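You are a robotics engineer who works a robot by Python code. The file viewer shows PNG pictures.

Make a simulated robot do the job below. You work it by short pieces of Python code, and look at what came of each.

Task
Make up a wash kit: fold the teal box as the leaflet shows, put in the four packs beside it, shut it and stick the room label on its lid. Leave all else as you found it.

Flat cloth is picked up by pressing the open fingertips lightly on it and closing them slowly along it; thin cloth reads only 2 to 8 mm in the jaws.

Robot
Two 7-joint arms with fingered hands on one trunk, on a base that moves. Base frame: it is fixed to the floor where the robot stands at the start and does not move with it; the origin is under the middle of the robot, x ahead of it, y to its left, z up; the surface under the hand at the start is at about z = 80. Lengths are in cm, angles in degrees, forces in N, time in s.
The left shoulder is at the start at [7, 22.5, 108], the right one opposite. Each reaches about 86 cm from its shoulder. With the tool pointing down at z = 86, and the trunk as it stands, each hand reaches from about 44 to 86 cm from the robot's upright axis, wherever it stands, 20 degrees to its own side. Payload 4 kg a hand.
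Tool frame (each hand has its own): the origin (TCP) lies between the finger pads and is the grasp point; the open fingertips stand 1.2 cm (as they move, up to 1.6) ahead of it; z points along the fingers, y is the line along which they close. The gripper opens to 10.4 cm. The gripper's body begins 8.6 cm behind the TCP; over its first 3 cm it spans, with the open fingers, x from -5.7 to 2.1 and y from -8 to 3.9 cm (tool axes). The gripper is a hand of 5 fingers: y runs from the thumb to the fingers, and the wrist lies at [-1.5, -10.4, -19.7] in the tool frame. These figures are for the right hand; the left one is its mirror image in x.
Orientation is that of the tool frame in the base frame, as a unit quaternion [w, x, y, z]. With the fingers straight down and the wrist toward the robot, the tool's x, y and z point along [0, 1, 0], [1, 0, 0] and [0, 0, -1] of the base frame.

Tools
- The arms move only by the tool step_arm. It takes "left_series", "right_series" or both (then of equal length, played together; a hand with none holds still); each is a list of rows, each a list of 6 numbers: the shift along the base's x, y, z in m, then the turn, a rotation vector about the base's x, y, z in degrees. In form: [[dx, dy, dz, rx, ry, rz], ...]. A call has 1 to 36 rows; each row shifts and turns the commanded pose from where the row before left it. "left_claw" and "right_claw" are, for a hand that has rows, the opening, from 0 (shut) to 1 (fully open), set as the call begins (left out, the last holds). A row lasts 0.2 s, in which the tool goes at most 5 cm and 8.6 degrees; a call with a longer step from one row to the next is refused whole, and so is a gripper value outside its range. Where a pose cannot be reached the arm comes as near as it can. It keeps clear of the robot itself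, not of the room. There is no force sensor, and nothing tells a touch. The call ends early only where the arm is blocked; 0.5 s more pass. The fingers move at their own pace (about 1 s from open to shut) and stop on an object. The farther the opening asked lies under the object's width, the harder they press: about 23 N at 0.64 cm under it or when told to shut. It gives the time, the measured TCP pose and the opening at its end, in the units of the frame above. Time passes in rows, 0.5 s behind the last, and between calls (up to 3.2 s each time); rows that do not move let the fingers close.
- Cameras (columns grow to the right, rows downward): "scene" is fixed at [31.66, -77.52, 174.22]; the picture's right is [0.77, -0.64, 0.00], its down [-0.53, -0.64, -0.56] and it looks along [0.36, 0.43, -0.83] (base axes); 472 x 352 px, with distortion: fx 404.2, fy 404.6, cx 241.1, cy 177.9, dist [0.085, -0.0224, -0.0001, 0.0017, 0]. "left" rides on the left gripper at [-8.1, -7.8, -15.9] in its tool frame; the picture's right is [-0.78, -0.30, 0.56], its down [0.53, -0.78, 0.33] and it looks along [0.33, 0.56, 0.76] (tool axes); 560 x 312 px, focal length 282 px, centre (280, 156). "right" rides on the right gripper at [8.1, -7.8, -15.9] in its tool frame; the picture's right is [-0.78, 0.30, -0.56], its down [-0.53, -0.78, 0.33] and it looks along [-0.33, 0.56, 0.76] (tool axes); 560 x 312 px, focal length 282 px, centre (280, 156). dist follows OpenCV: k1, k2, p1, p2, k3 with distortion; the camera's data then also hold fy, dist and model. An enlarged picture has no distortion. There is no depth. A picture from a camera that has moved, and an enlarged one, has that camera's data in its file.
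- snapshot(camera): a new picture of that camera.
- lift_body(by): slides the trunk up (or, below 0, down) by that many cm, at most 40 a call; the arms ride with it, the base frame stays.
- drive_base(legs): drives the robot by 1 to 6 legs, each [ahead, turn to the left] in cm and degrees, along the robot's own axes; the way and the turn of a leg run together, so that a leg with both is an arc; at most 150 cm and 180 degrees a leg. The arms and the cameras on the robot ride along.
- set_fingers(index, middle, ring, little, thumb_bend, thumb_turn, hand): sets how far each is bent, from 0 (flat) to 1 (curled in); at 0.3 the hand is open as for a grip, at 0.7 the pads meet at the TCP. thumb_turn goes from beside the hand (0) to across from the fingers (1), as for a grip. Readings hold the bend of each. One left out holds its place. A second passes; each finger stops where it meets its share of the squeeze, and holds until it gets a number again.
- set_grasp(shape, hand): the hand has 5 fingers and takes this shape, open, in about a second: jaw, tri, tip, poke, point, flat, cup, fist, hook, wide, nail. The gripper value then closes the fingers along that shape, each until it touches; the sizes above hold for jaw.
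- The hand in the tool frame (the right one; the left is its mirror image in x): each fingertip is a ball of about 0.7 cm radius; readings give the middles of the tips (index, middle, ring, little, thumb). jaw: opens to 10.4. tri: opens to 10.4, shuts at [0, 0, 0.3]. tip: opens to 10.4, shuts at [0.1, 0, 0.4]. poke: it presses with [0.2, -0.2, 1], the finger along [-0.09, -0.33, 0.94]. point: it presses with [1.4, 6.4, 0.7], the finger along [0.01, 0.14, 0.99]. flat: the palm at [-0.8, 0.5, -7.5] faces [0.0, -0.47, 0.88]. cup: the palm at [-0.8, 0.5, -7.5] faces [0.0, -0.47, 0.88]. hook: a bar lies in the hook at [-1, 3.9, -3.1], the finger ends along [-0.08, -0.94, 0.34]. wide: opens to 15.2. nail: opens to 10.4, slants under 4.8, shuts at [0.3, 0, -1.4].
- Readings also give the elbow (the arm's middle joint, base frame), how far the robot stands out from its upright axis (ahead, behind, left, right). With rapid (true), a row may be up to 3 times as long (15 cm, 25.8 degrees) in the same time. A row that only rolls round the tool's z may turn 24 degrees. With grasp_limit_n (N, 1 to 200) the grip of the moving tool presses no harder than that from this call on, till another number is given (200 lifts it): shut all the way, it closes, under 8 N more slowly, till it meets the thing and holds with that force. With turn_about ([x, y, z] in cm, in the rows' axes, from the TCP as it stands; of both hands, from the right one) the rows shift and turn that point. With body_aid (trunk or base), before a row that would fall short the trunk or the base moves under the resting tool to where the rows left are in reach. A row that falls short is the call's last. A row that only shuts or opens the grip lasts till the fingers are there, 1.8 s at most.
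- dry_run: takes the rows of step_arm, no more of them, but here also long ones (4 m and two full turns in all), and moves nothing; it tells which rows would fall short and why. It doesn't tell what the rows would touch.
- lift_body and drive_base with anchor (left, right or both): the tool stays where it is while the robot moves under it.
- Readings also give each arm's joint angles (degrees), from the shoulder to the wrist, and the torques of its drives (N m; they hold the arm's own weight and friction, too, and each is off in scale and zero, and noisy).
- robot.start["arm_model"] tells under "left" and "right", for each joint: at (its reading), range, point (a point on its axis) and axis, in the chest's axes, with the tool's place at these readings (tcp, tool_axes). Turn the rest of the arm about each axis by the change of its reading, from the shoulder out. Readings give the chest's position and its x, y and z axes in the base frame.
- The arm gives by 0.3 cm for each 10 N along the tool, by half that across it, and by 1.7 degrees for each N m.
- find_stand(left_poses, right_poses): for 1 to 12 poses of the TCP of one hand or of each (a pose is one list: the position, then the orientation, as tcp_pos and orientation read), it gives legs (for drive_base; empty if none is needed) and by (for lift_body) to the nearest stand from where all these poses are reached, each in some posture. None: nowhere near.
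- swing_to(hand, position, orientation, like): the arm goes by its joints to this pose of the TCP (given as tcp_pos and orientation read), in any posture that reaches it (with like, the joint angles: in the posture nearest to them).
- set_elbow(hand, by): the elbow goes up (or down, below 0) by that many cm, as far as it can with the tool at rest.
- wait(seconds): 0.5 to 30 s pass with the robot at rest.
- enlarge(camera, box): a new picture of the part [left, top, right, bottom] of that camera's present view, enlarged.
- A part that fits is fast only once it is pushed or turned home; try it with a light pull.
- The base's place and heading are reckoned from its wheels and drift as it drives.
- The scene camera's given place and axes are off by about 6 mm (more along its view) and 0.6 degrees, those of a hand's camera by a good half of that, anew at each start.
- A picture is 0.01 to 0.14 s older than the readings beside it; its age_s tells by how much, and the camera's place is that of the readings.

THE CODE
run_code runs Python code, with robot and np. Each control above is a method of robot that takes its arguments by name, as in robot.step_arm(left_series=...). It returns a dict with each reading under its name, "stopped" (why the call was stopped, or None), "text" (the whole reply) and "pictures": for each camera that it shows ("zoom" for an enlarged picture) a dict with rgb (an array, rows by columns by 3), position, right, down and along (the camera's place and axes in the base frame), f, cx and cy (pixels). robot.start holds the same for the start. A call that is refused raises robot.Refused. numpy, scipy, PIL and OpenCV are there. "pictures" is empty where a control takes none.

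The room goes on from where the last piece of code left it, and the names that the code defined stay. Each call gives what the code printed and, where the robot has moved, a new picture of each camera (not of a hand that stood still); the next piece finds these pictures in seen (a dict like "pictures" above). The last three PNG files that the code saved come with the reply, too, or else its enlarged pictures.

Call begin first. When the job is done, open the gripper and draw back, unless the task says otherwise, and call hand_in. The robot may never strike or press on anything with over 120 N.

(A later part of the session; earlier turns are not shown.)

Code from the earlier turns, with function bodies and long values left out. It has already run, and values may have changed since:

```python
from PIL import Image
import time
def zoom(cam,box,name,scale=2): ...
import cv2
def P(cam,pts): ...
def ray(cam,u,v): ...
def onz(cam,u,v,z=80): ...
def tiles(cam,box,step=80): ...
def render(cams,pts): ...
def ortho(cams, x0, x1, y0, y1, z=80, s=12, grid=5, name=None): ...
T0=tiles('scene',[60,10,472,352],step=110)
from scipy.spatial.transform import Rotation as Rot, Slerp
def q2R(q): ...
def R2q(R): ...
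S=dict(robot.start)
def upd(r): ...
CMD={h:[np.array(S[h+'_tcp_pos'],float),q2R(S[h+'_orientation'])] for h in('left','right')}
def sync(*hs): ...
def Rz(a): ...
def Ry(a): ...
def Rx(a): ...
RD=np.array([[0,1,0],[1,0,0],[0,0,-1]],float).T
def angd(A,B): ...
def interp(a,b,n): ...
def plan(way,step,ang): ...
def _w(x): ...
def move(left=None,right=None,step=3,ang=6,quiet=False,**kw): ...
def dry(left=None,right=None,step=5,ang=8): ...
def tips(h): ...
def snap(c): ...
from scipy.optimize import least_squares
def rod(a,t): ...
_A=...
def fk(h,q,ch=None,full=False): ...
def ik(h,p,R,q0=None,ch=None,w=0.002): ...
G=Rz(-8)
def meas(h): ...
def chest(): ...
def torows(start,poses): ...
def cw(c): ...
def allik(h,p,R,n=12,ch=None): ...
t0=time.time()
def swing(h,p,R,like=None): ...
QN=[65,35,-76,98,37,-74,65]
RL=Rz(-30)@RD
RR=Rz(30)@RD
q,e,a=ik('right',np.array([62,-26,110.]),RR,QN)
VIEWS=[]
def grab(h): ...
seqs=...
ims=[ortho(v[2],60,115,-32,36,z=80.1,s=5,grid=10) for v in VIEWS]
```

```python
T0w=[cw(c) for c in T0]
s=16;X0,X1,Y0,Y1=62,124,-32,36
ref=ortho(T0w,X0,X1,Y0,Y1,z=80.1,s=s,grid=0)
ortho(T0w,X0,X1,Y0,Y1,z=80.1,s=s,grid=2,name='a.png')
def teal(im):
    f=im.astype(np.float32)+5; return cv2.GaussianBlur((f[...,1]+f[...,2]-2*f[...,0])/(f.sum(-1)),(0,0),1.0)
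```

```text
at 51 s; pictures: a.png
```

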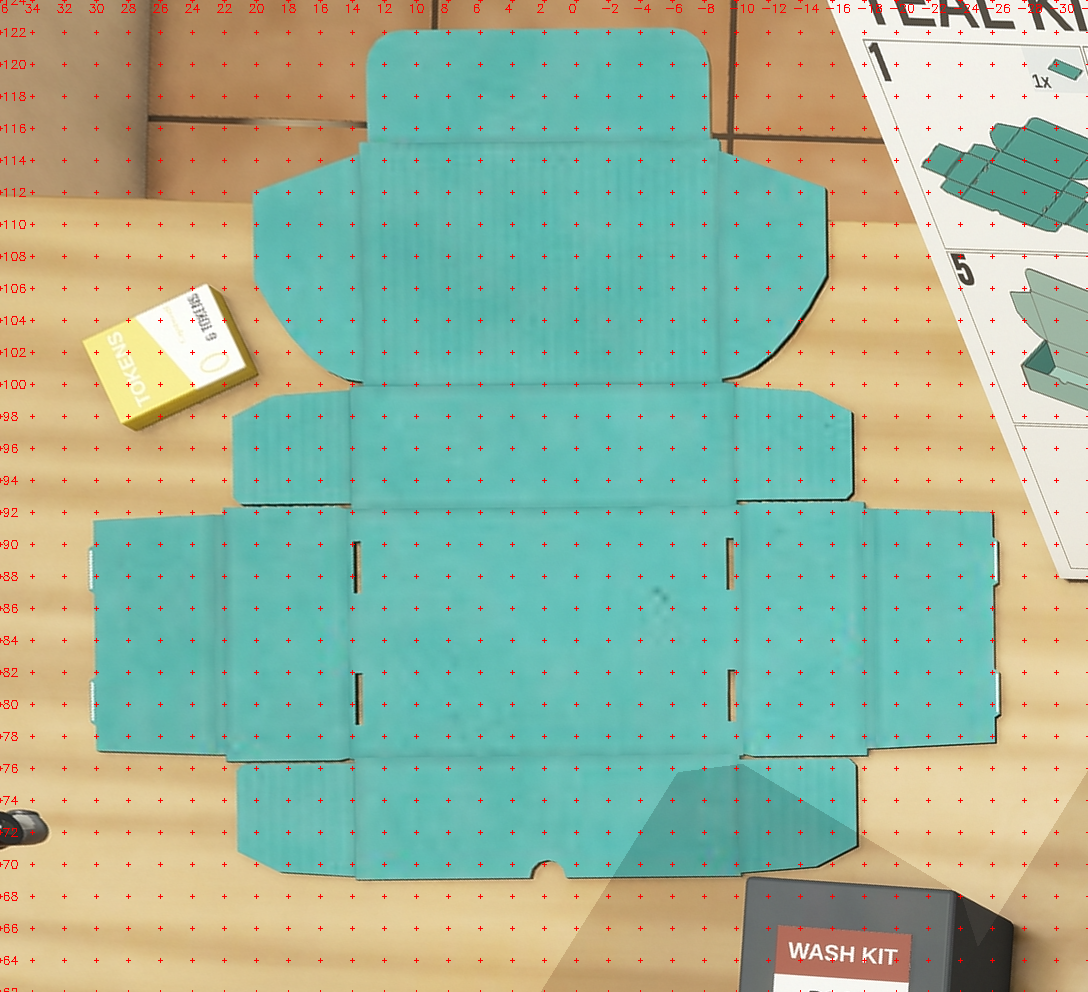

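```python
FE=[(88.6,13.7),(80.3,13.6),(88.8,-9.6),(80.6,-9.7),(69.8,1.7),(70.5,20.5),(76.4,21.5),(77.2,29.8),(91.4,30),(92.2,21.5),(98.5,20.6),(100,14.5),(100.1,-10),(98.7,-16.5),(92.6,-17.5),(91.8,-26),(77.8,-26),(76.8,-17.8),(71,-17)]
rt=teal(ref)
def px(x,y): return int(round((Y1-y)*s)),int(round((X1-x)*s))
OBS=[]
scw=cw(robot.start['pictures']['scene'])
for fi,(x,y) in enumerate(FE):
    u,v=px(x,y); OBS.append((-1,fi,np.array([X1-v/s,Y1-u/s,80.1])))
for vi,(h,pose,ts) in enumerate(VIEWS):
    im=ortho(ts,X0,X1,Y0,Y1,z=80.1,s=s,grid=0); t=teal(im)
    line=[]
    for fi,(x,y) in enumerate(FE):
        u,v=px(x,y); a=30;b=a+36
        if u-b<0 and u-a<0: continue
        u0=max(u-b,0);v0=max(v-b,0)
        T=rt[v-a:v+a+1,u-a:u+a+1];W=t[v0:v+b+1,u0:u+b+1]
        if T.shape!=(2*a+1,2*a+1): continue
        m=cv2.matchTemplate(W,T,cv2.TM_CCOEFF_NORMED); _,mx,_,(iu,iv)=cv2.minMaxLoc(m)
        uu=u0+iu+a;vv=v0+iv+a
        if (im[vv-a:vv+a,uu-a:uu+a].sum(-1)==0).any(): continue
        if mx>(0.6 if fi<4 else 0.9):
            OBS.append((vi,fi,np.array([X1-vv/s,Y1-uu/s,80.1]))); line.append('%d:(%.1f,%.1f)'%(fi,(v-vv)/s,(u-uu)/s))
    print(vi,h,' '.join(line))
def corr(c,par,pose=None):
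    # par: 3 shift, 3 rotvec(deg), in camera axes
    c=dict(c); M=np.array([c['right'],c['down'],c['along']]).T
    c['position']=c['position']+M@par[:3]; M2=M@Rot.from_rotvec(np.radians(par[3:6])).as_matrix()
    c['right'],c['down'],c['along']=M2.T; return c
def res(x):
    cal={'left':x[0:6],'right':x[6:12],'scene':x[12:18]}; z=x[18]; pts=x[19:].reshape(-1,2); out=[]
    for vi,fi,p in OBS:
        c,h=(T0w[0],'scene') if vi<0 else (VIEWS[vi][2][0],VIEWS[vi][0])
        uv=P(c,p)[0]; c2=corr(c,cal[h]); q=onz(c2,uv[0],uv[1],z)
        out+=list((q[:2]-pts[fi])/0.12)
    out+=list(x[0:3]/0.35)+list(x[3:6]/0.35)+list(x[6:9]/0.35)+list(x[9:12]/0.35)+list(x[12:15]/1.5)+list(x[15:18]/0.7)
    return np.array(out)
x0=np.r_[np.zeros(18),80.1,np.array(FE).ravel()]
sol=least_squares(res,x0,loss='soft_l1'); x=sol.x
print(x[:18].reshape(3,6),x[18],np.sqrt(np.mean(res(x)[:-18]**2))*0.12)
print(x[19:].reshape(-1,2))
```

```text
0 left 0:(-1.0,-0.9) 1:(-0.8,-0.9) 2:(-0.9,-0.2) 3:(-0.7,-0.3) 4:(-0.4,-0.7) 5:(-0.6,-1.1) 6:(-0.7,-1.1) 7:(-0.8,-2.2) 9:(-1.1,-1.1) 10:(-1.3,-1.1) 12:(-1.2,-0.1) 13:(-1.1,0.0) 14:(-0.9,0.0) 16:(-0.5,0.1) 17:(-0.5,-0.2) 18:(-0.3,-0.2)
1 right 0:(0.1,-1.1) 1:(0.2,-0.9) 2:(-0.1,-0.8) 3:(-0.1,-0.8) 4:(0.1,-0.9) 12:(-0.2,-0.9) 13:(-0.2,-0.8) 14:(-0.2,-0.8) 15:(-0.2,-0.7) 16:(-0.1,-0.6) 17:(-0.1,-0.7) 18:(0.1,-0.6)
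2 left 0:(-1.1,-1.0) 1:(-0.9,-1.1) 2:(-0.9,-0.5) 3:(-0.8,-0.6) 4:(-0.6,-0.9) 5:(-0.8,-1.2) 6:(-0.9,-1.2) 7:(-1.0,-1.4) 8:(-1.3,-1.4) 9:(-1.2,-1.2) 10:(-1.4,-1.2) 11:(-1.4,-0.8)
3 right 0:(0.0,-1.4) 2:(-0.1,-1.2) 3:(-0.1,-1.1) 4:(0.1,-1.2) 12:(-0.2,-1.2) 13:(-0.1,-1.1) 14:(-0.2,-1.1) 15:(-0.2,-1.1) 16:(-0.1,-0.9) 17:(0.0,-1.0) 18:(0.1,-1.0)
4 left 0:(-0.8,-0.8) 1:(-0.5,-0.8) 2:(-0.7,-0.1) 3:(-0.4,-0.2) 4:(-0.2,-0.6) 5:(-0.4,-1.1) 6:(-0.5,-1.0) 11:(-1.1,-0.6) 12:(-1.0,0.0) 13:(-0.9,0.2) 14:(-0.8,0.2) 17:(-0.3,-0.1) 18:(-0.1,-0.1)
5 right 0:(-0.1,-1.0) 1:(-0.1,-0.9) 2:(-0.2,-0.8) 3:(-0.2,-0.8) 4:(0.0,-0.8) 6:(0.1,-1.0) 9:(-0.1,-1.1) 10:(-0.1,-1.2) 11:(-0.2,-1.1) 12:(-0.3,-1.0) 17:(-0.2,-0.6) 18:(-0.1,-0.6)
6 left 0:(-0.9,-0.9) 1:(-0.7,-0.9) 4:(-0.4,-0.8) 5:(-0.6,-1.2) 6:(-0.8,-1.1) 7:(-0.8,-1.3) 9:(-1.0,-1.1) 10:(-1.1,-1.1) 11:(-1.1,-0.8)
7 right 2:(0.1,-1.2) 3:(0.1,-1.1) 4:(0.3,-1.2) 12:(0.0,-1.2) 13:(0.1,-1.1) 14:(0.0,-1.1) 16:(0.1,-0.9) 17:(0.1,-1.0) 18:(0.2,-1.0)
8 left 0:(-1.1,-1.2) 1:(-0.9,-1.2) 2:(-0.9,-0.6) 3:(-0.6,-0.7) 4:(-0.4,-1.0) 5:(-0.6,-1.6) 6:(-0.8,-1.5) 8:(-1.3,-1.9) 9:(-1.3,-1.5) 10:(-1.6,-1.6) 11:(-1.6,-1.0) 12:(-1.2,-0.6)
9 right 0:(0.1,-1.2) 2:(-0.1,-1.0) 3:(-0.1,-1.0) 9:(0.1,-1.2) 10:(0.1,-1.3) 11:(0.0,-1.2) 12:(-0.2,-1.1) 13:(-0.1,-0.9) 14:(-0.2,-0.9) 15:(-0.2,-0.9) 16:(-0.2,1.6) 17:(-0.1,-0.9)
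[[ 0.28  0.05  0.03  0.74 -0.12  0.29]
 [-0.44  0.24  0.11 -0.12  0.1  -0.21]
 [-0.39  0.36  1.03 -0.28  0.24  0.11]] 79.92030600277984 0.17226792328624463
[[ 88.06  12.2 ]
 [ 79.88  12.22]
 [ 88.22 -10.69]
 [ 80.12 -10.73]
 [ 69.52   0.49]
 [ 70.21  18.95]
 [ 76.    19.93]
 [ 76.81  28.04]
 [ 90.84  28.15]
 [ 91.6   19.83]
 [ 97.82  18.9 ]
 [ 99.29  13.06]
 [ 99.38 -11.12]
 [ 98.   -17.48]
 [ 91.96 -18.43]
 [ 91.14 -26.84]
 [ 77.33 -26.75]
 [ 76.37 -18.7 ]
 [ 70.68 -17.87]]
at 51 s; pictures: none, as the robot has not moved
```

```python
rr=res(x)[:-18].reshape(-1,2); keep=np.linalg.norm(rr,axis=1)<2.5; print((~keep).sum())
OBS=[o for o,k in zip(OBS,keep) if k]
x=least_squares(res,x,loss='soft_l1').x
print(x[:18].reshape(3,6),x[18],np.sqrt(np.mean(res(x)[:-18]**2))*0.12)
CAL={'left':x[0:6].copy(),'right':x[6:12].copy(),'scene':x[12:18].copy()}; ZT=x[18]
def cc(name,c): return corr(cw(c),CAL[name])
def cam(name): return cc(name,snap(name))
def enl(name,box): return cc(name,robot.enlarge(camera=name,box=[int(b) for b in box])['pictures']['zoom'])
T0c=[cc('scene',c) for c in T0]
im=ortho(T0c,66,123,-29,31,z=ZT,s=20,grid=2,name='a.png')
# enlarged low views of the front edge
z=zoom('left',[290,150,520,280],'b.png')
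z=zoom('right',[0,150,290,312],'c.png')
```

```text
2
[[ 0.26  0.08  0.04  0.78 -0.1   0.29]
 [-0.46  0.24  0.1  -0.13  0.13 -0.19]
 [-0.32  0.35  1.   -0.28  0.21  0.13]] 79.92953162165206 0.06900255027336726
at 51 s; pictures: a.png, b.png, c.png
```

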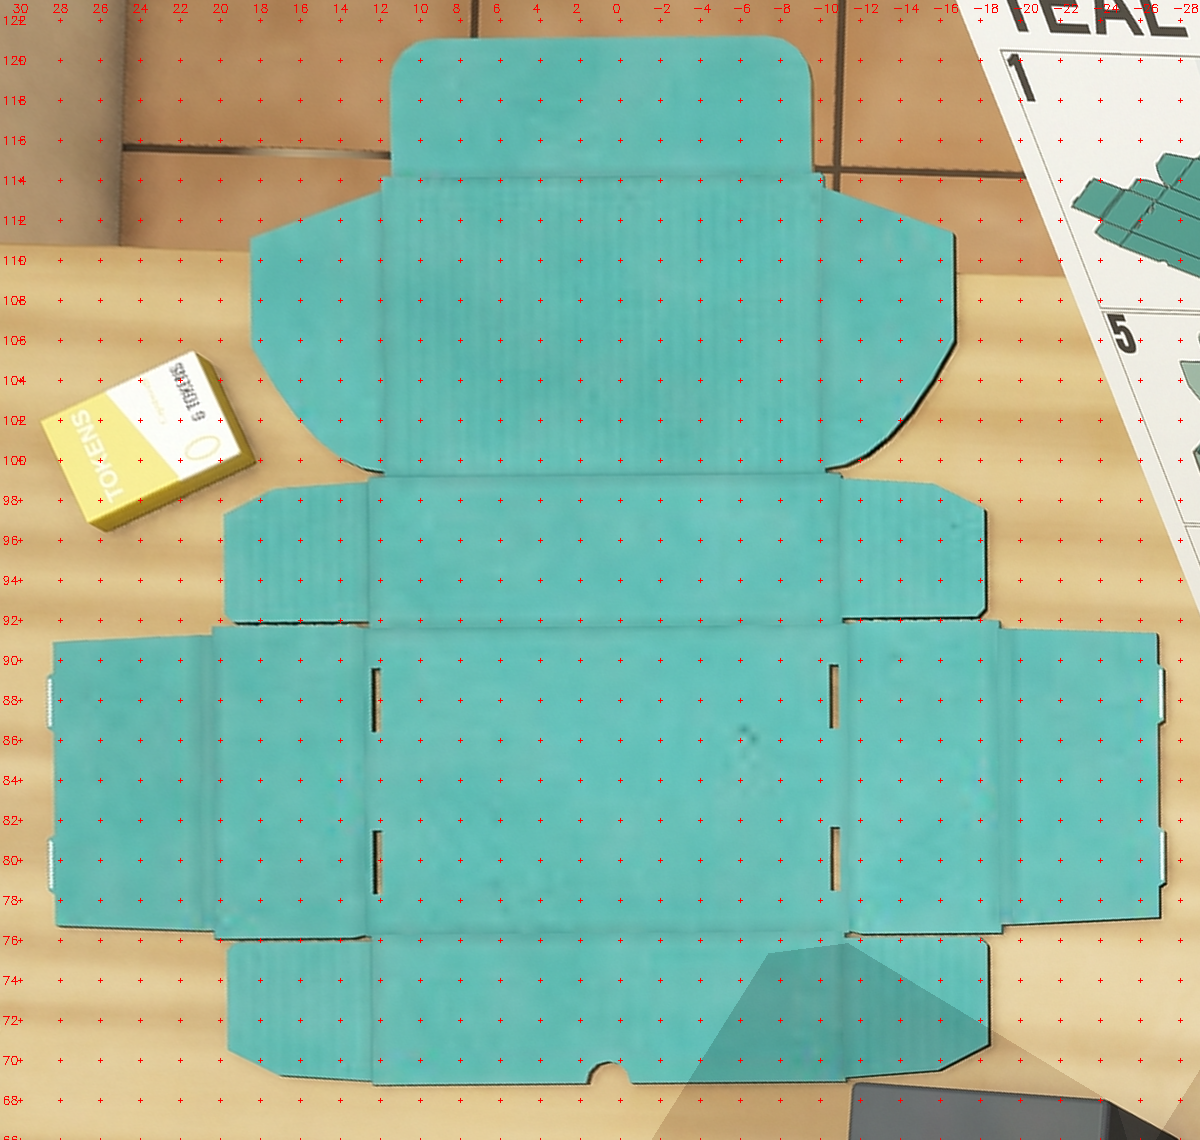

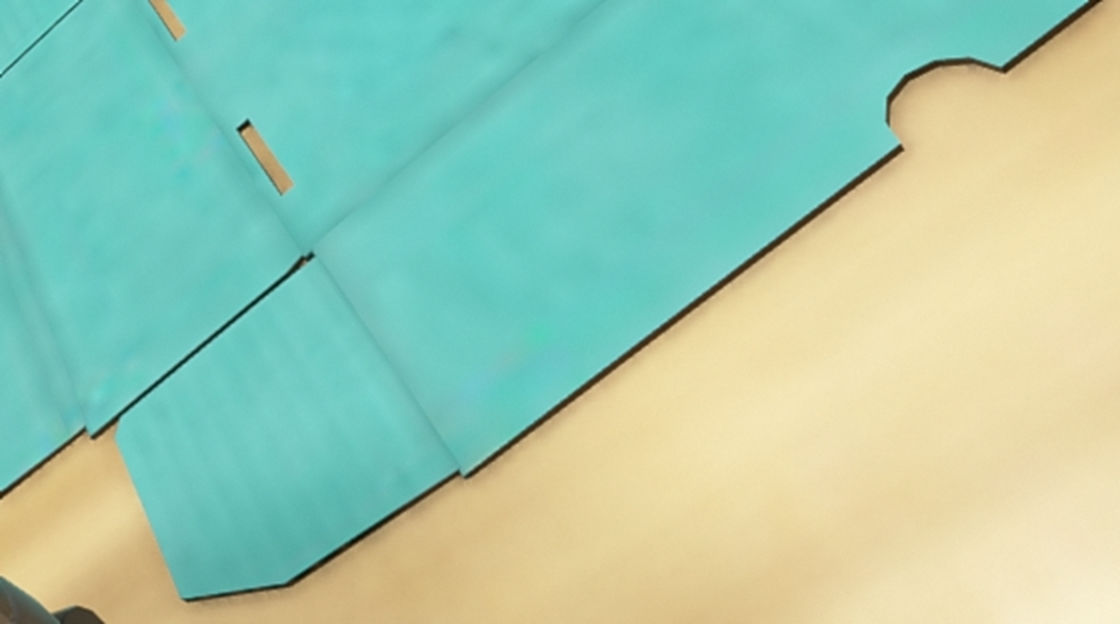

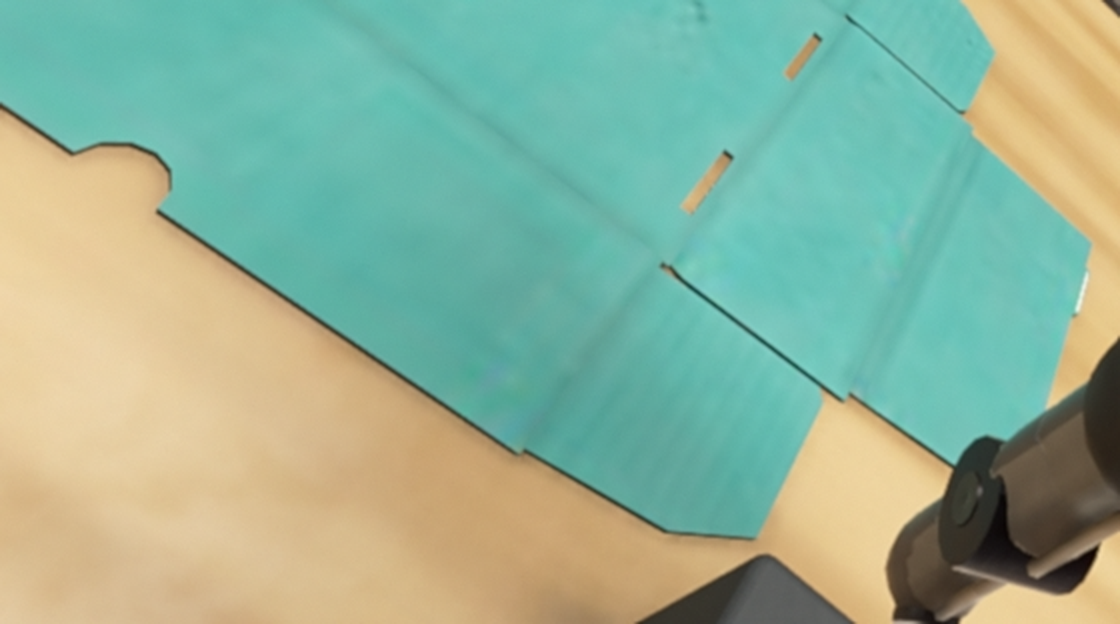

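```python
move(left=((66,14,104),Rz(-20)@RD),right=((66,-14,104),Rz(20)@RD),step=4,ang=8)
upd(robot.set_grasp(hand='left',shape='nail'))
def claw(h,v,n=3,**kw):
    r=upd(robot.step_arm(**{h+'_series':[[0]*6]*n,h+'_claw':v},**kw)); return r
for v in [0.6,0.46,0.3,0.15,0.0]:
    r=claw('left',v); print(v,r['left_grip_width'],r['left_fingertips'][0],r['left_fingertips'][4],r['left_bend'])
claw('left',0.4)
move(left=((74,4,100),Rz(-5)@RD),right=((66,-18,96),Rz(40)@Ry(-30)@RD),step=4,ang=8)
c=cam('right'); uv=P(c,meas('left')[0])[0]; print(uv)
```

```text
left at [ 65.9   13.85 104.03] err [-0.1  -0.15  0.03] ang 0.5 q [92.2, 48.5, -79.3, 113.6, 69.4, -74.9, 46.7]
right at [ 66.03 -13.89 103.87] err [ 0.03  0.11 -0.13] ang 0.2 q [85.8, 46.5, -71.3, 113.0, 67.0, -79.3, 44.9]
0.6 6.22 [0.0, 3.79, -0.34] [0.01, -3.81, -0.37] [0.49, 0.93, 0.95, 0.96, 0.38, 1.0]
0.46 4.76 [-0.17, 3.11, -1.41] [-0.12, -3.24, -1.38] [0.6, 0.93, 0.95, 0.96, 0.39, 1.0]
0.3 3.09 [-0.19, 2.36, -1.43] [-0.05, -2.31, -1.46] [0.7, 0.93, 0.95, 0.96, 0.5, 1.0]
0.15 1.56 [-0.32, 1.47, -1.4] [-0.35, -1.59, -1.43] [0.73, 0.93, 0.95, 0.96, 0.5, 1.0]
0.0 0.0 [-0.39, 0.29, -1.41] [-0.18, -0.58, -1.59] [0.77, 0.96, 0.98, 0.99, 0.51, 1.0]
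left at [ 73.92   3.92 100.16] err [-0.08 -0.08  0.16] ang 0.3 q [90.4, 23.9, -84.4, 91.1, 57.6, -78.6, 63.8]
right at [ 66.06 -17.78  96.36] err [0.06 0.22 0.36] ang 0.4 q [60.3, 69.9, -71.6, 119.7, 54.1, -20.9, 24.1]
[215.62  13.24]
at 64 s; pictures: scene, right, left
```

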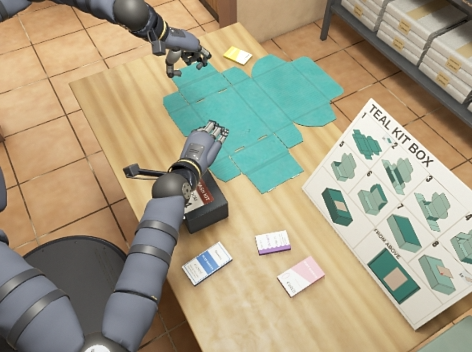

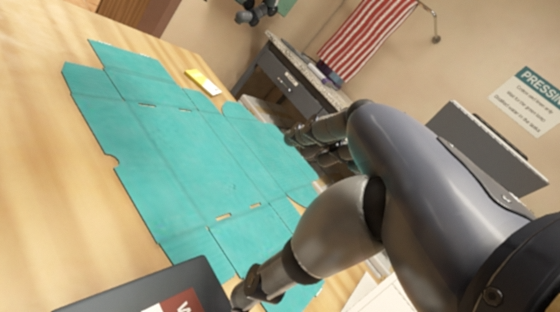

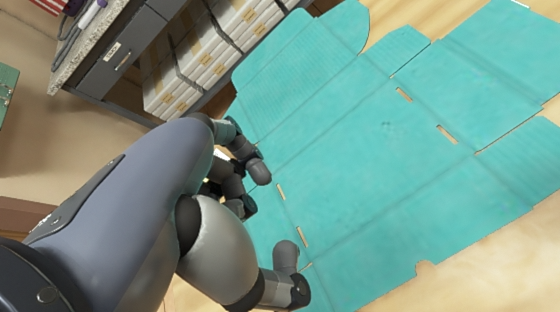

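```python
move(left=((72,5,89),Rz(-25)@RD),step=3,ang=8)
c=cam('right'); uv=P(c,meas('left')[0])[0]; print(uv)
z=zoom('right',[uv[0]-80,max(uv[1]-70,0),uv[0]+80,max(uv[1]-70,0)+100],'a.png')
z=zoom('left',[190,120,340,312],'b.png')
c=cam('scene'); uv=P(c,meas('left')[0])[0]; print(uv)
z=zoom('scene',[uv[0]-60,max(uv[1]-60,0),uv[0]+40,max(uv[1]-60,0)+80],'c.png')
```

```text
left at [71.98  5.2  89.08] err [-0.02  0.2   0.08] ang 0.3 q [78.9, 31.3, -88.7, 94.7, 54.1, -58.8, 46.7]
[147.36  79.37]
[185.07 103.29]
at 65 s; pictures: scene, left, a.png, b.png, c.png
```

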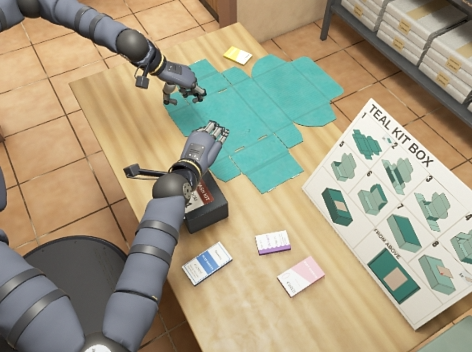

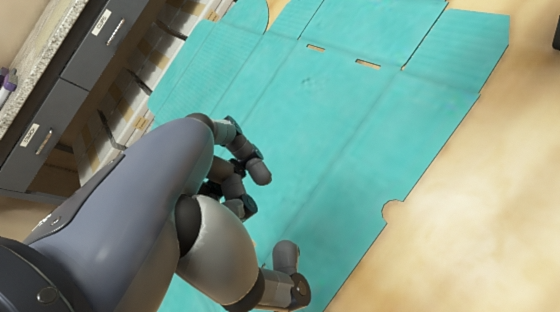

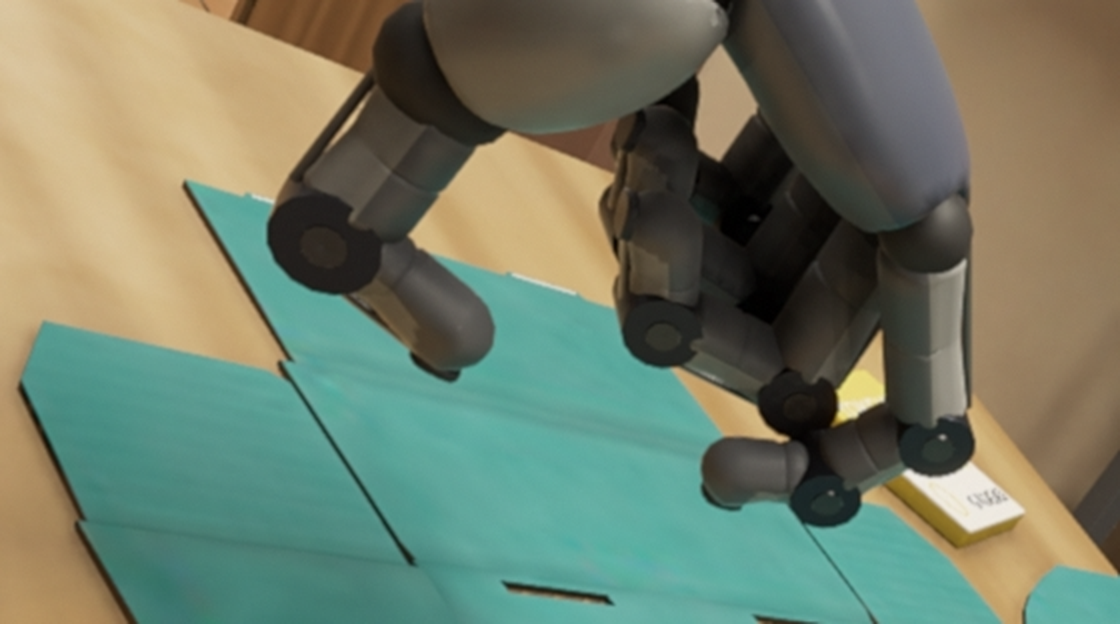

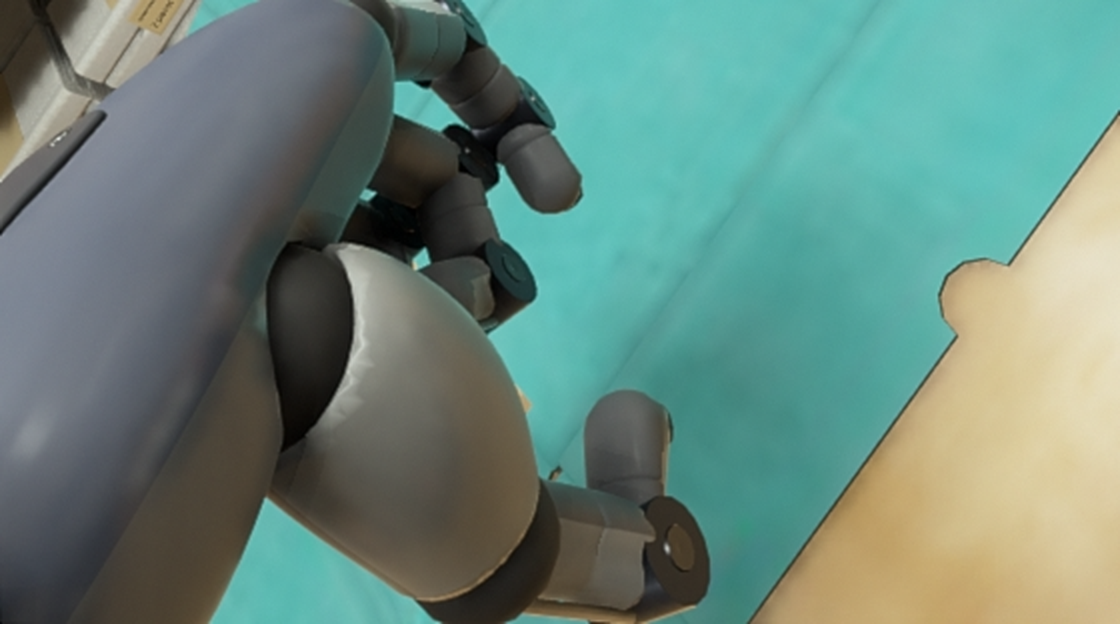

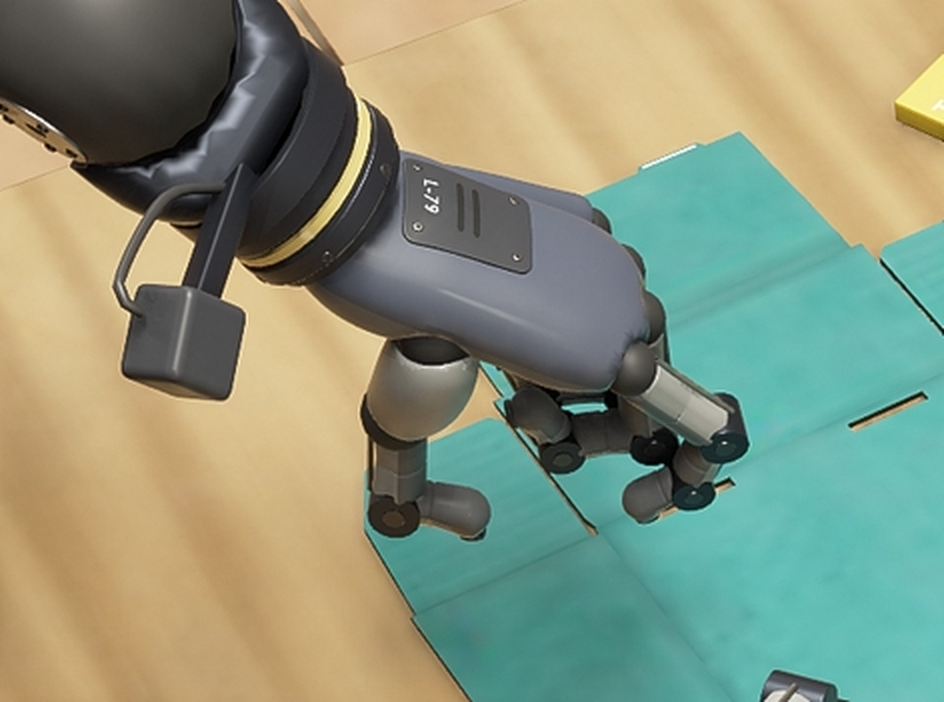

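```python
Z={}
def zoom(camn,box,name,scale=2,draw=None):
    W,H=(472,352) if camn=='scene' else (560,312)
    l,t,r_,b=box; w=min(r_-l,W);h=min(b-t,H); l=min(max(l,0),W-w);t=min(max(t,0),H-h)
    z=enl(camn,[l,t,l+w,t+h])
    im=cv2.resize(np.ascontiguousarray(z['rgb']),None,fx=scale,fy=scale,interpolation=cv2.INTER_CUBIC)
    z=dict(z); z['rgb']=im; z['f']*=scale; z['cx']=(z['cx']+0.5)*scale-0.5; z['cy']=(z['cy']+0.5)*scale-0.5
    Z[name[0]]=z
    im=im.copy()
    if draw: draw(im,z)
    Image.fromarray(im).save(name); return z
def tri(*obs):
    A=np.zeros((3,3));b=np.zeros(3);L=[]
    for c,u,v in obs:
        if isinstance(c,str): c=Z[c]
        d=ray(c,u,v);M=np.eye(3)-np.outer(d,d);A+=M;b+=M@c['position'];L.append((M,c['position']))
    p=np.linalg.solve(A,b); return p,max(np.linalg.norm(M@(p-o)) for M,o in L)
def dtips(im,z):
    for h in('left','right'):
        for p in tips(h):
            if (p-z['position'])@z['along']>3:
                u,v=P(z,p)[0]; cv2.circle(im,(int(u),int(v)),int(0.7*z['f']/np.linalg.norm(p-z['position'])),(255,0,0),1)
uv=[147.36,79.37]; zoom('right',[uv[0]-80,max(uv[1]-70,0),uv[0]+80,max(uv[1]-70,0)+100],'a.png',draw=dtips)
zoom('left',[190,120,340,312],'b.png',draw=dtips)
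uv=[185.07,103.29]; zoom('scene',[uv[0]-60,max(uv[1]-60,0),uv[0]+40,max(uv[1]-60,0)+80],'c.png',draw=dtips)
p0,R0=meas('left')
for n,o in dict(iMCP=(('a',925,232),('c',634,368)),iPIP=(('a',937,447),('b',540,112),('c',730,443)),iDIP=(('a',826,500),('b',530,102),('c',694,493)),
   tIP=(('a',323,245),('b',678,548),('c',396,516)),tMCP=(('a',430,70),('c',398,420)),mPIP=(('a',798,403),('c',652,450)),mDIP=(('a',660,336),('b',510,265),('c',562,455)),
   tnail=(('a',452,377),('b',673,430),('c',481,538)),inail=(('a',705,492),('b',580,197),('c',645,522))).items():
    p,e=tri(*o); print(n,R0.T@(p-p0),'%.2f'%e)
print(S['left_fingertips'])
```

```text
iMCP [-1.11  3.06 -7.55] 0.04
iPIP [-0.34  5.2  -2.71] 1.81
iDIP [-0.52  4.46 -1.48] 0.17
tIP [-0.65 -5.   -1.72] 0.19
tMCP [ 0.22 -4.46 -5.02] 0.05
mPIP [ 0.05  3.27 -2.93] 0.05
mDIP [ 0.37  0.46 -2.67] 0.15
tnail [-0.5  -2.58 -0.31] 0.48
inail [-0.17  2.64 -0.15] 0.20
[[-0.09, 2.72, -1.27], [0.78, -0.4, -4.71], [2.47, -0.67, -5.54], [3.66, -0.82, -6.21], [-0.1, -2.86, -1.57]]
at 65 s; pictures: a.png, b.png, c.png
```

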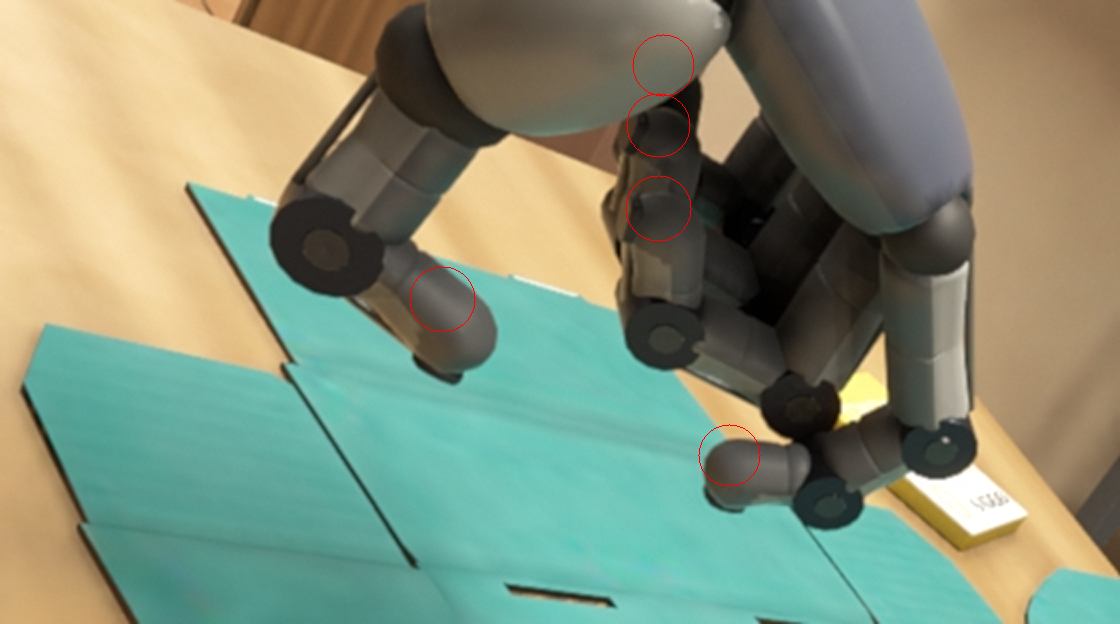

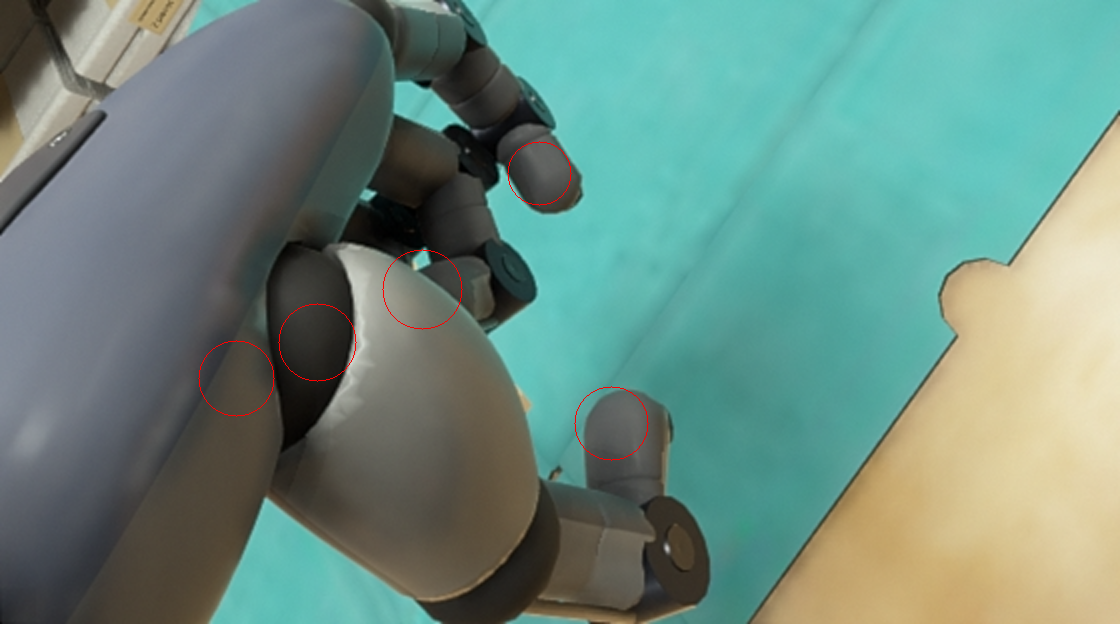

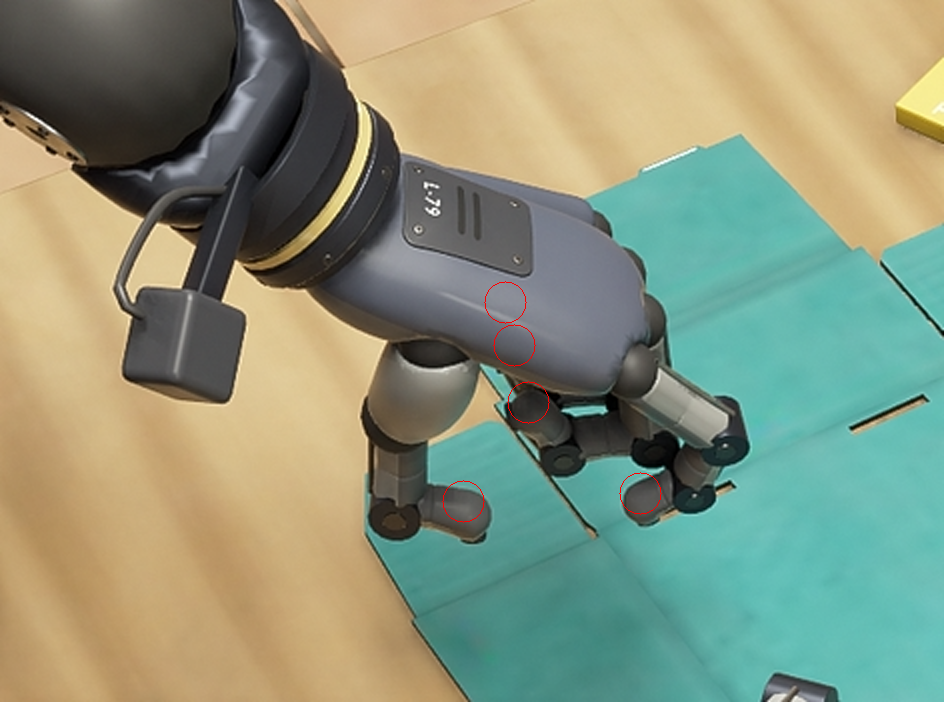

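```python
im=ortho(T0c,40,115,-65,48,z=79.85,s=11,grid=5,name='a.png')
# dispenser views
v=VIEWS[1]; 
ts=[corr(c,CAL['right']) for c in v[2]]
Z['d']=ts[2]
Image.fromarray(cv2.resize(np.ascontiguousarray(ts[2]['rgb']),None,fx=2,fy=2,interpolation=cv2.INTER_CUBIC)).save('b.png')
c=T0c[int(np.argmin([np.linalg.norm(P(c,[58,-17,86])[0]-[236,176]) for c in T0c]))]; Z['e']=c
Image.fromarray(cv2.resize(np.ascontiguousarray(c['rgb']),None,fx=2,fy=2,interpolation=cv2.INTER_CUBIC)).save('c.png')
```

```text
at 65 s; pictures: a.png, b.png, c.png
```

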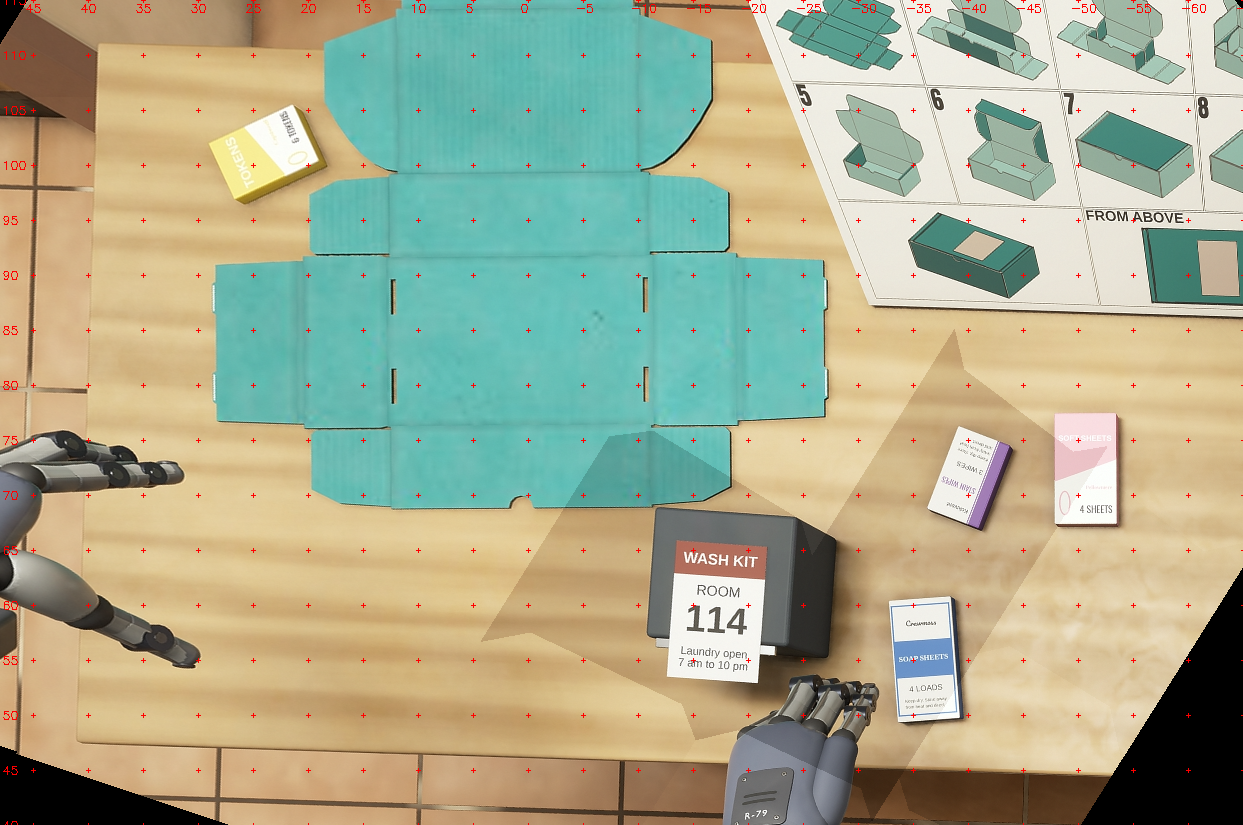

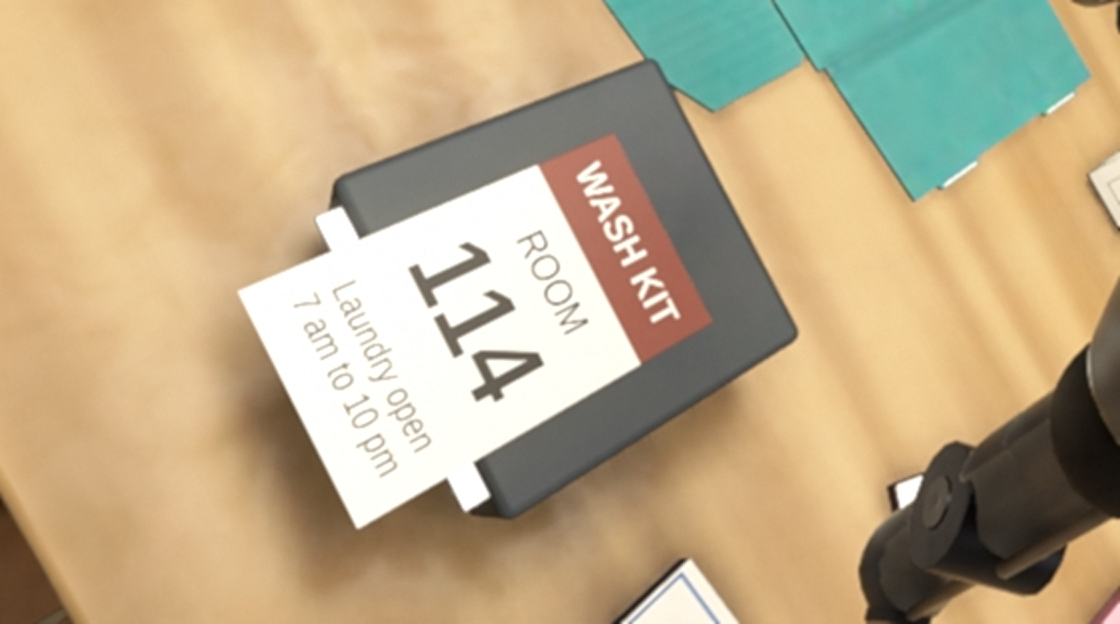

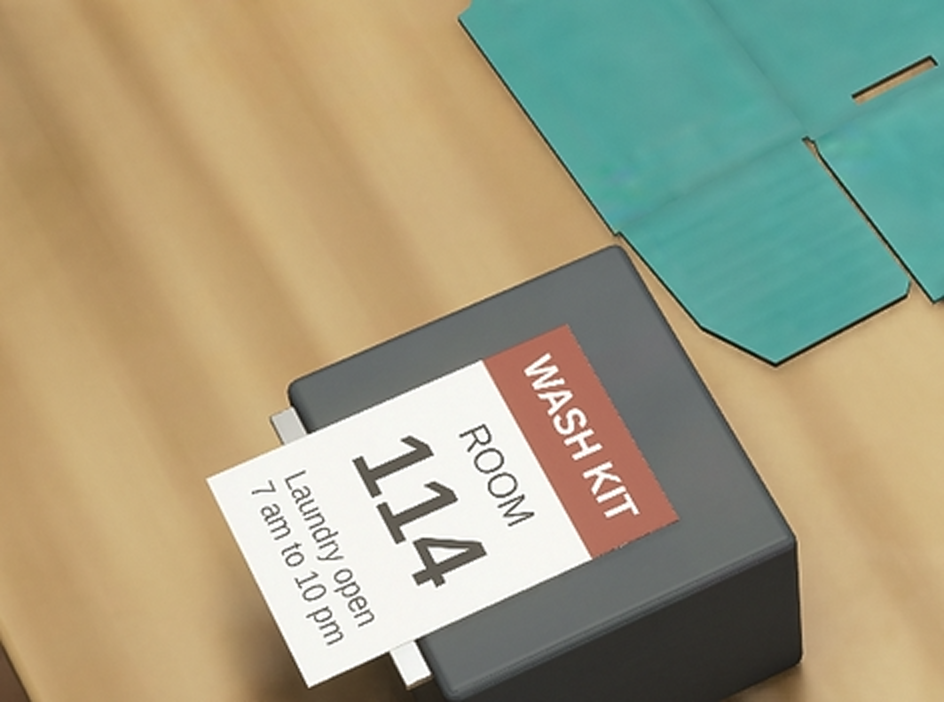

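```python
def t2(a,b): return tri((Z['d'],(a[0]-.5)/2,(a[1]-.5)/2),(Z['e'],(b[0]-.5)/2,(b[1]-.5)/2))
LAB={}
for n,a,b in[('lab_nl',(238,291),(207,479)),('lab_nr',(358,528),(307,687)),('lab_fl',(612,134),(567,324)),('lab_fr',(712,321),(679,519)),('d_fl',(653,60),(617,246)),('d_fr',(797,333),(795,540)),('d_nl',(336,184),(290,386)),('bar_l',(316,217),(271,415)),('bar_r',(466,511),(408,686))]:
    p,e=t2(a,b);LAB[n]=p;print(n,p,'%.2f'%e)
```

```text
lab_nl [ 52.65 -17.27  87.17] 0.01
lab_nr [ 52.07 -24.88  87.23] 0.01
lab_fl [ 64.01 -18.1   87.18] 0.04
lab_fr [ 63.49 -25.67  87.2 ] 0.01
d_fl [ 66.76 -16.3   87.  ] 0.00
d_fr [ 66.03 -27.85  86.84] 0.03
d_nl [ 56.1  -15.6   87.05] 0.03
bar_l [ 55.18 -16.28  87.17] 0.01
bar_r [ 54.46 -26.25  87.07] 0.01
at 65 s; pictures: none, as the robot has not moved
```

```python
ZB=79.95  # top of board
def fing(h,n=1,**kw):
    for i in range(n): r=upd(robot.set_fingers(hand=h,**kw))
    return r
move(left=((66,12,95),RD),right=((72,-16,100),Rz(45)@RD),step=4,ang=8)
claw('left',0.42)
r=fing('left',2,index=0.95); print(r['left_bend'],r['left_fingertips'])
RH=Rz(80)@RD
print(ik('right',np.array([83,-9,81.]),RH))
claw('right',0.8)
move(right=[((82,-9,95),RH),((82.5,-9,83),RH)],left=((68.5,7,84),RD))
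print(tips('right'),tips('left'))
```

```text
left at [65.71 12.11 94.87] err [-0.29  0.11 -0.13] ang 0.2 q [84.0, 41.7, -85.9, 115.7, 50.3, -82.3, 75.8]
right at [ 72.02 -15.87 100.01] err [0.02 0.13 0.01] ang 0.4 q [86.4, 45.8, -78.6, 92.6, 87.3, -62.1, 1.0]
[0.94, 0.93, 0.95, 0.96, 0.41, 1.0] [[-0.49, -1.19, -4.81], [0.78, -0.4, -4.71], [2.47, -0.67, -5.54], [3.66, -0.82, -6.21], [-0.07, -2.99, -1.49]]
(array([ 74.87,   0.41, -71.91,   7.31, 108.19, -67.54, -84.94]), np.float64(0.7839747041693701), np.float64(2.402764704586688))
left at [68.35  6.98 83.84] err [-0.15 -0.02 -0.16] ang 0.4 q [73.9, 30.4, -92.5, 102.2, 37.4, -74.4, 80.7]
right at [82.09 -8.96 84.9 ] err [-0.41  0.04  1.9 ] ang 0.1 q [77.4, 3.1, -71.7, 13.0, 106.8, -71.7, -79.8]
[[ 82.3   -4.21  84.5 ]
 [ 83.97  -4.35  84.49]
 [ 85.57  -4.56  84.91]
 [ 87.06  -4.79  86.39]
 [ 81.3  -13.81  84.63]] [[67.24  6.54 88.75]
 [67.97  7.74 88.56]
 [67.71  9.42 89.4 ]
 [67.56 10.61 90.07]
 [65.37  6.91 85.34]]
at 74 s; pictures: scene, right, left
```

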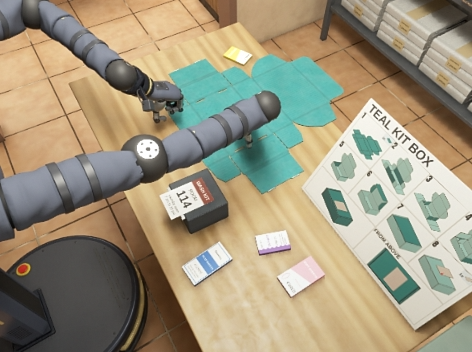

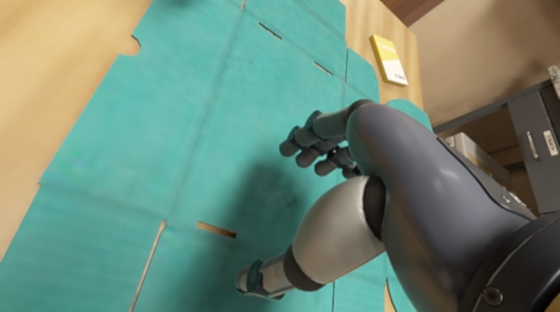

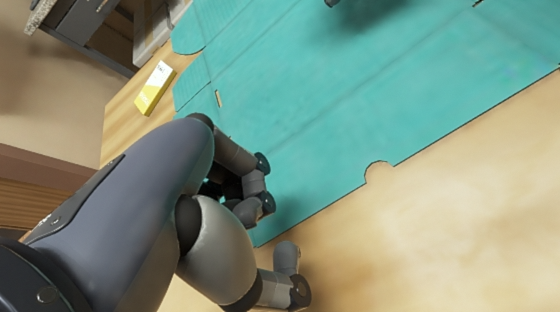

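```python
sync('right')
move(right=[((78,-9,92),Rz(70)@RD),((70,-14,98),Rz(30)@RD)],left=((66,10,92),RD),step=4,ang=8)
c=cc('right',robot.start['pictures']['right'])
for uv in[(3,146),(120,220),(215,280)]:
    print([onz(c,*uv,z) for z in(0,15,30)])
print([onz(c,0,80,79.8),onz(c,290,290,79.8)])
r=upd(robot.lift_body(by=0.01)) if False else None
```

```text
left at [65.65 10.03 91.94] err [-0.35  0.03 -0.06] ang 0.4 q [80.9, 38.1, -87.7, 114.2, 46.1, -81.9, 78.7]
right at [ 70.2  -13.52  97.94] err [ 0.2   0.48 -0.06] ang 0.6 q [87.3, 45.8, -84.2, 103.0, 70.5, -61.1, 31.0]
[array([54.26, 12.23,  0.  ]), array([51.67,  6.74, 15.  ]), array([49.08,  1.25, 30.  ])]
[array([ 55.27, -29.18,   0.  ]), array([ 52.55, -29.28,  15.  ]), array([ 49.82, -29.38,  30.  ])]
[array([ 56.33, -71.43,   0.  ]), array([ 53.46, -66.03,  15.  ]), array([ 50.6 , -60.63,  30.  ])]
[array([ 45.38, -11.71,  79.8 ]), array([ 45.4 , -53.15,  79.8 ])]
at 76 s; pictures: scene, right, left
```

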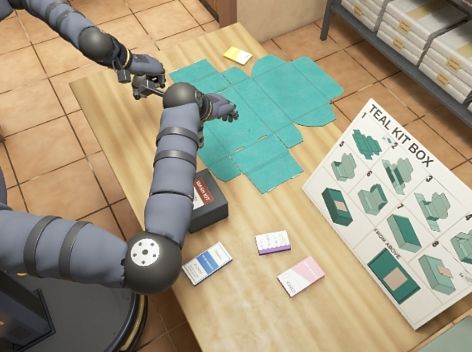

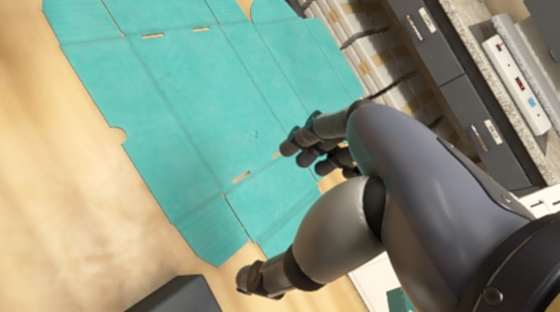

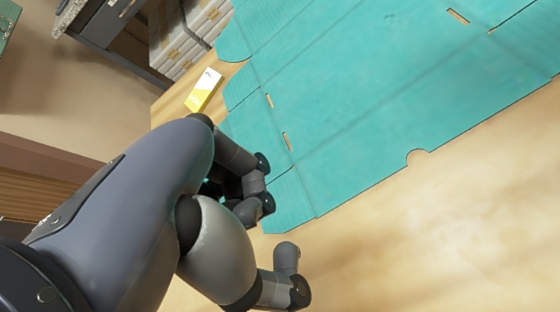

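```python
r=upd(robot.drive_base(legs=[[7,0]])); print(r['robot x, y, heading'],r['stands out']); sync()
FEW=x[19:].reshape(-1,2).copy()
def rigid(A,B):
    ma,mb=A.mean(0),B.mean(0); H=(A-ma).T@(B-mb); a=np.arctan2(H[0,1]-H[1,0],H[0,0]+H[1,1])
    R=np.array([[np.cos(a),-np.sin(a)],[np.sin(a),np.cos(a)]]); return np.degrees(a),R,mb-R@ma
def grabc(h): return [enl(h,b) for b in([0,0,300,167],[260,0,560,167],[0,145,300,312],[260,145,560,312])]
refc=teal(ortho(T0c,X0,X1,Y0,Y1,z=ZT,s=s,grid=0))
def matchfe(ts,FEW=FEW,rt=refc):
    im=ortho(ts,X0,X1,Y0,Y1,z=ZT,s=s,grid=0); t=teal(im); A=[];B=[]
    for fi,(x_,y_) in enumerate(FEW):
        u,v=px(x_,y_); a=30;b=a+24
        T=rt[v-a:v+a+1,u-a:u+a+1];W=t[v-b:v+b+1,u-b:u+b+1]
        m=cv2.matchTemplate(W,T,cv2.TM_CCOEFF_NORMED); _,mx,_,(iu,iv)=cv2.minMaxLoc(m)
        uu=u-b+iu+a;vv=v-b+iv+a
        if (im[vv-a:vv+a,uu-a:uu+a].sum(-1)==0).any(): continue
        if mx>(0.6 if fi<4 else 0.9): A.append([X1-v/s,Y1-u/s]);B.append([X1-vv/s,Y1-uu/s])
    return np.array(A),np.array(B)
move(left=((68,12,102),Rz(-10)@RD),right=((68,-14,102),Rz(20)@RD),step=4,ang=8); robot.wait(seconds=0.5)
AA=[];BB=[]
for h in('left','right'):
    A,B=matchfe(grabc(h)); print(h,(B-A).T); AA+=list(A);BB+=list(B)
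print(rigid(np.array(AA),np.array(BB)))
```

```text
[18.71, -2.76, -8.1] [65.9, 27.0, 47.6, 51.7]
left at [ 68.3   12.01 101.93] err [ 0.3   0.01 -0.07] ang 0.3 q [90.3, 46.4, -79.5, 124.5, 62.0, -84.3, 67.6]
right at [ 68.01 -13.77 102.04] err [0.01 0.23 0.04] ang 0.3 q [91.6, 52.2, -81.2, 124.6, 66.7, -75.3, 54.5]
left [[-0.06  0.   -0.12 -0.12 -0.06  0.    0.    0.06  0.06  0.   -0.12]
 [ 0.    0.06  0.    0.06  0.06  0.06  0.    0.   -0.06  0.12  0.06]]
right [[ 0.    0.06 -0.06 -0.06  0.   -0.06 -0.06 -0.12 -0.06  0.  ]
 [-0.12 -0.06 -0.12 -0.06 -0.06 -0.19  1.19  0.81 -0.06 -0.06]]
(np.float64(-0.09139439008101553), array([[ 1.,  0.],
       [-0.,  1.]]), array([-0.04,  0.21]))
at 79 s; pictures: scene, right, left, 176_zoom.png, 177_zoom.png, 178_zoom.png
```

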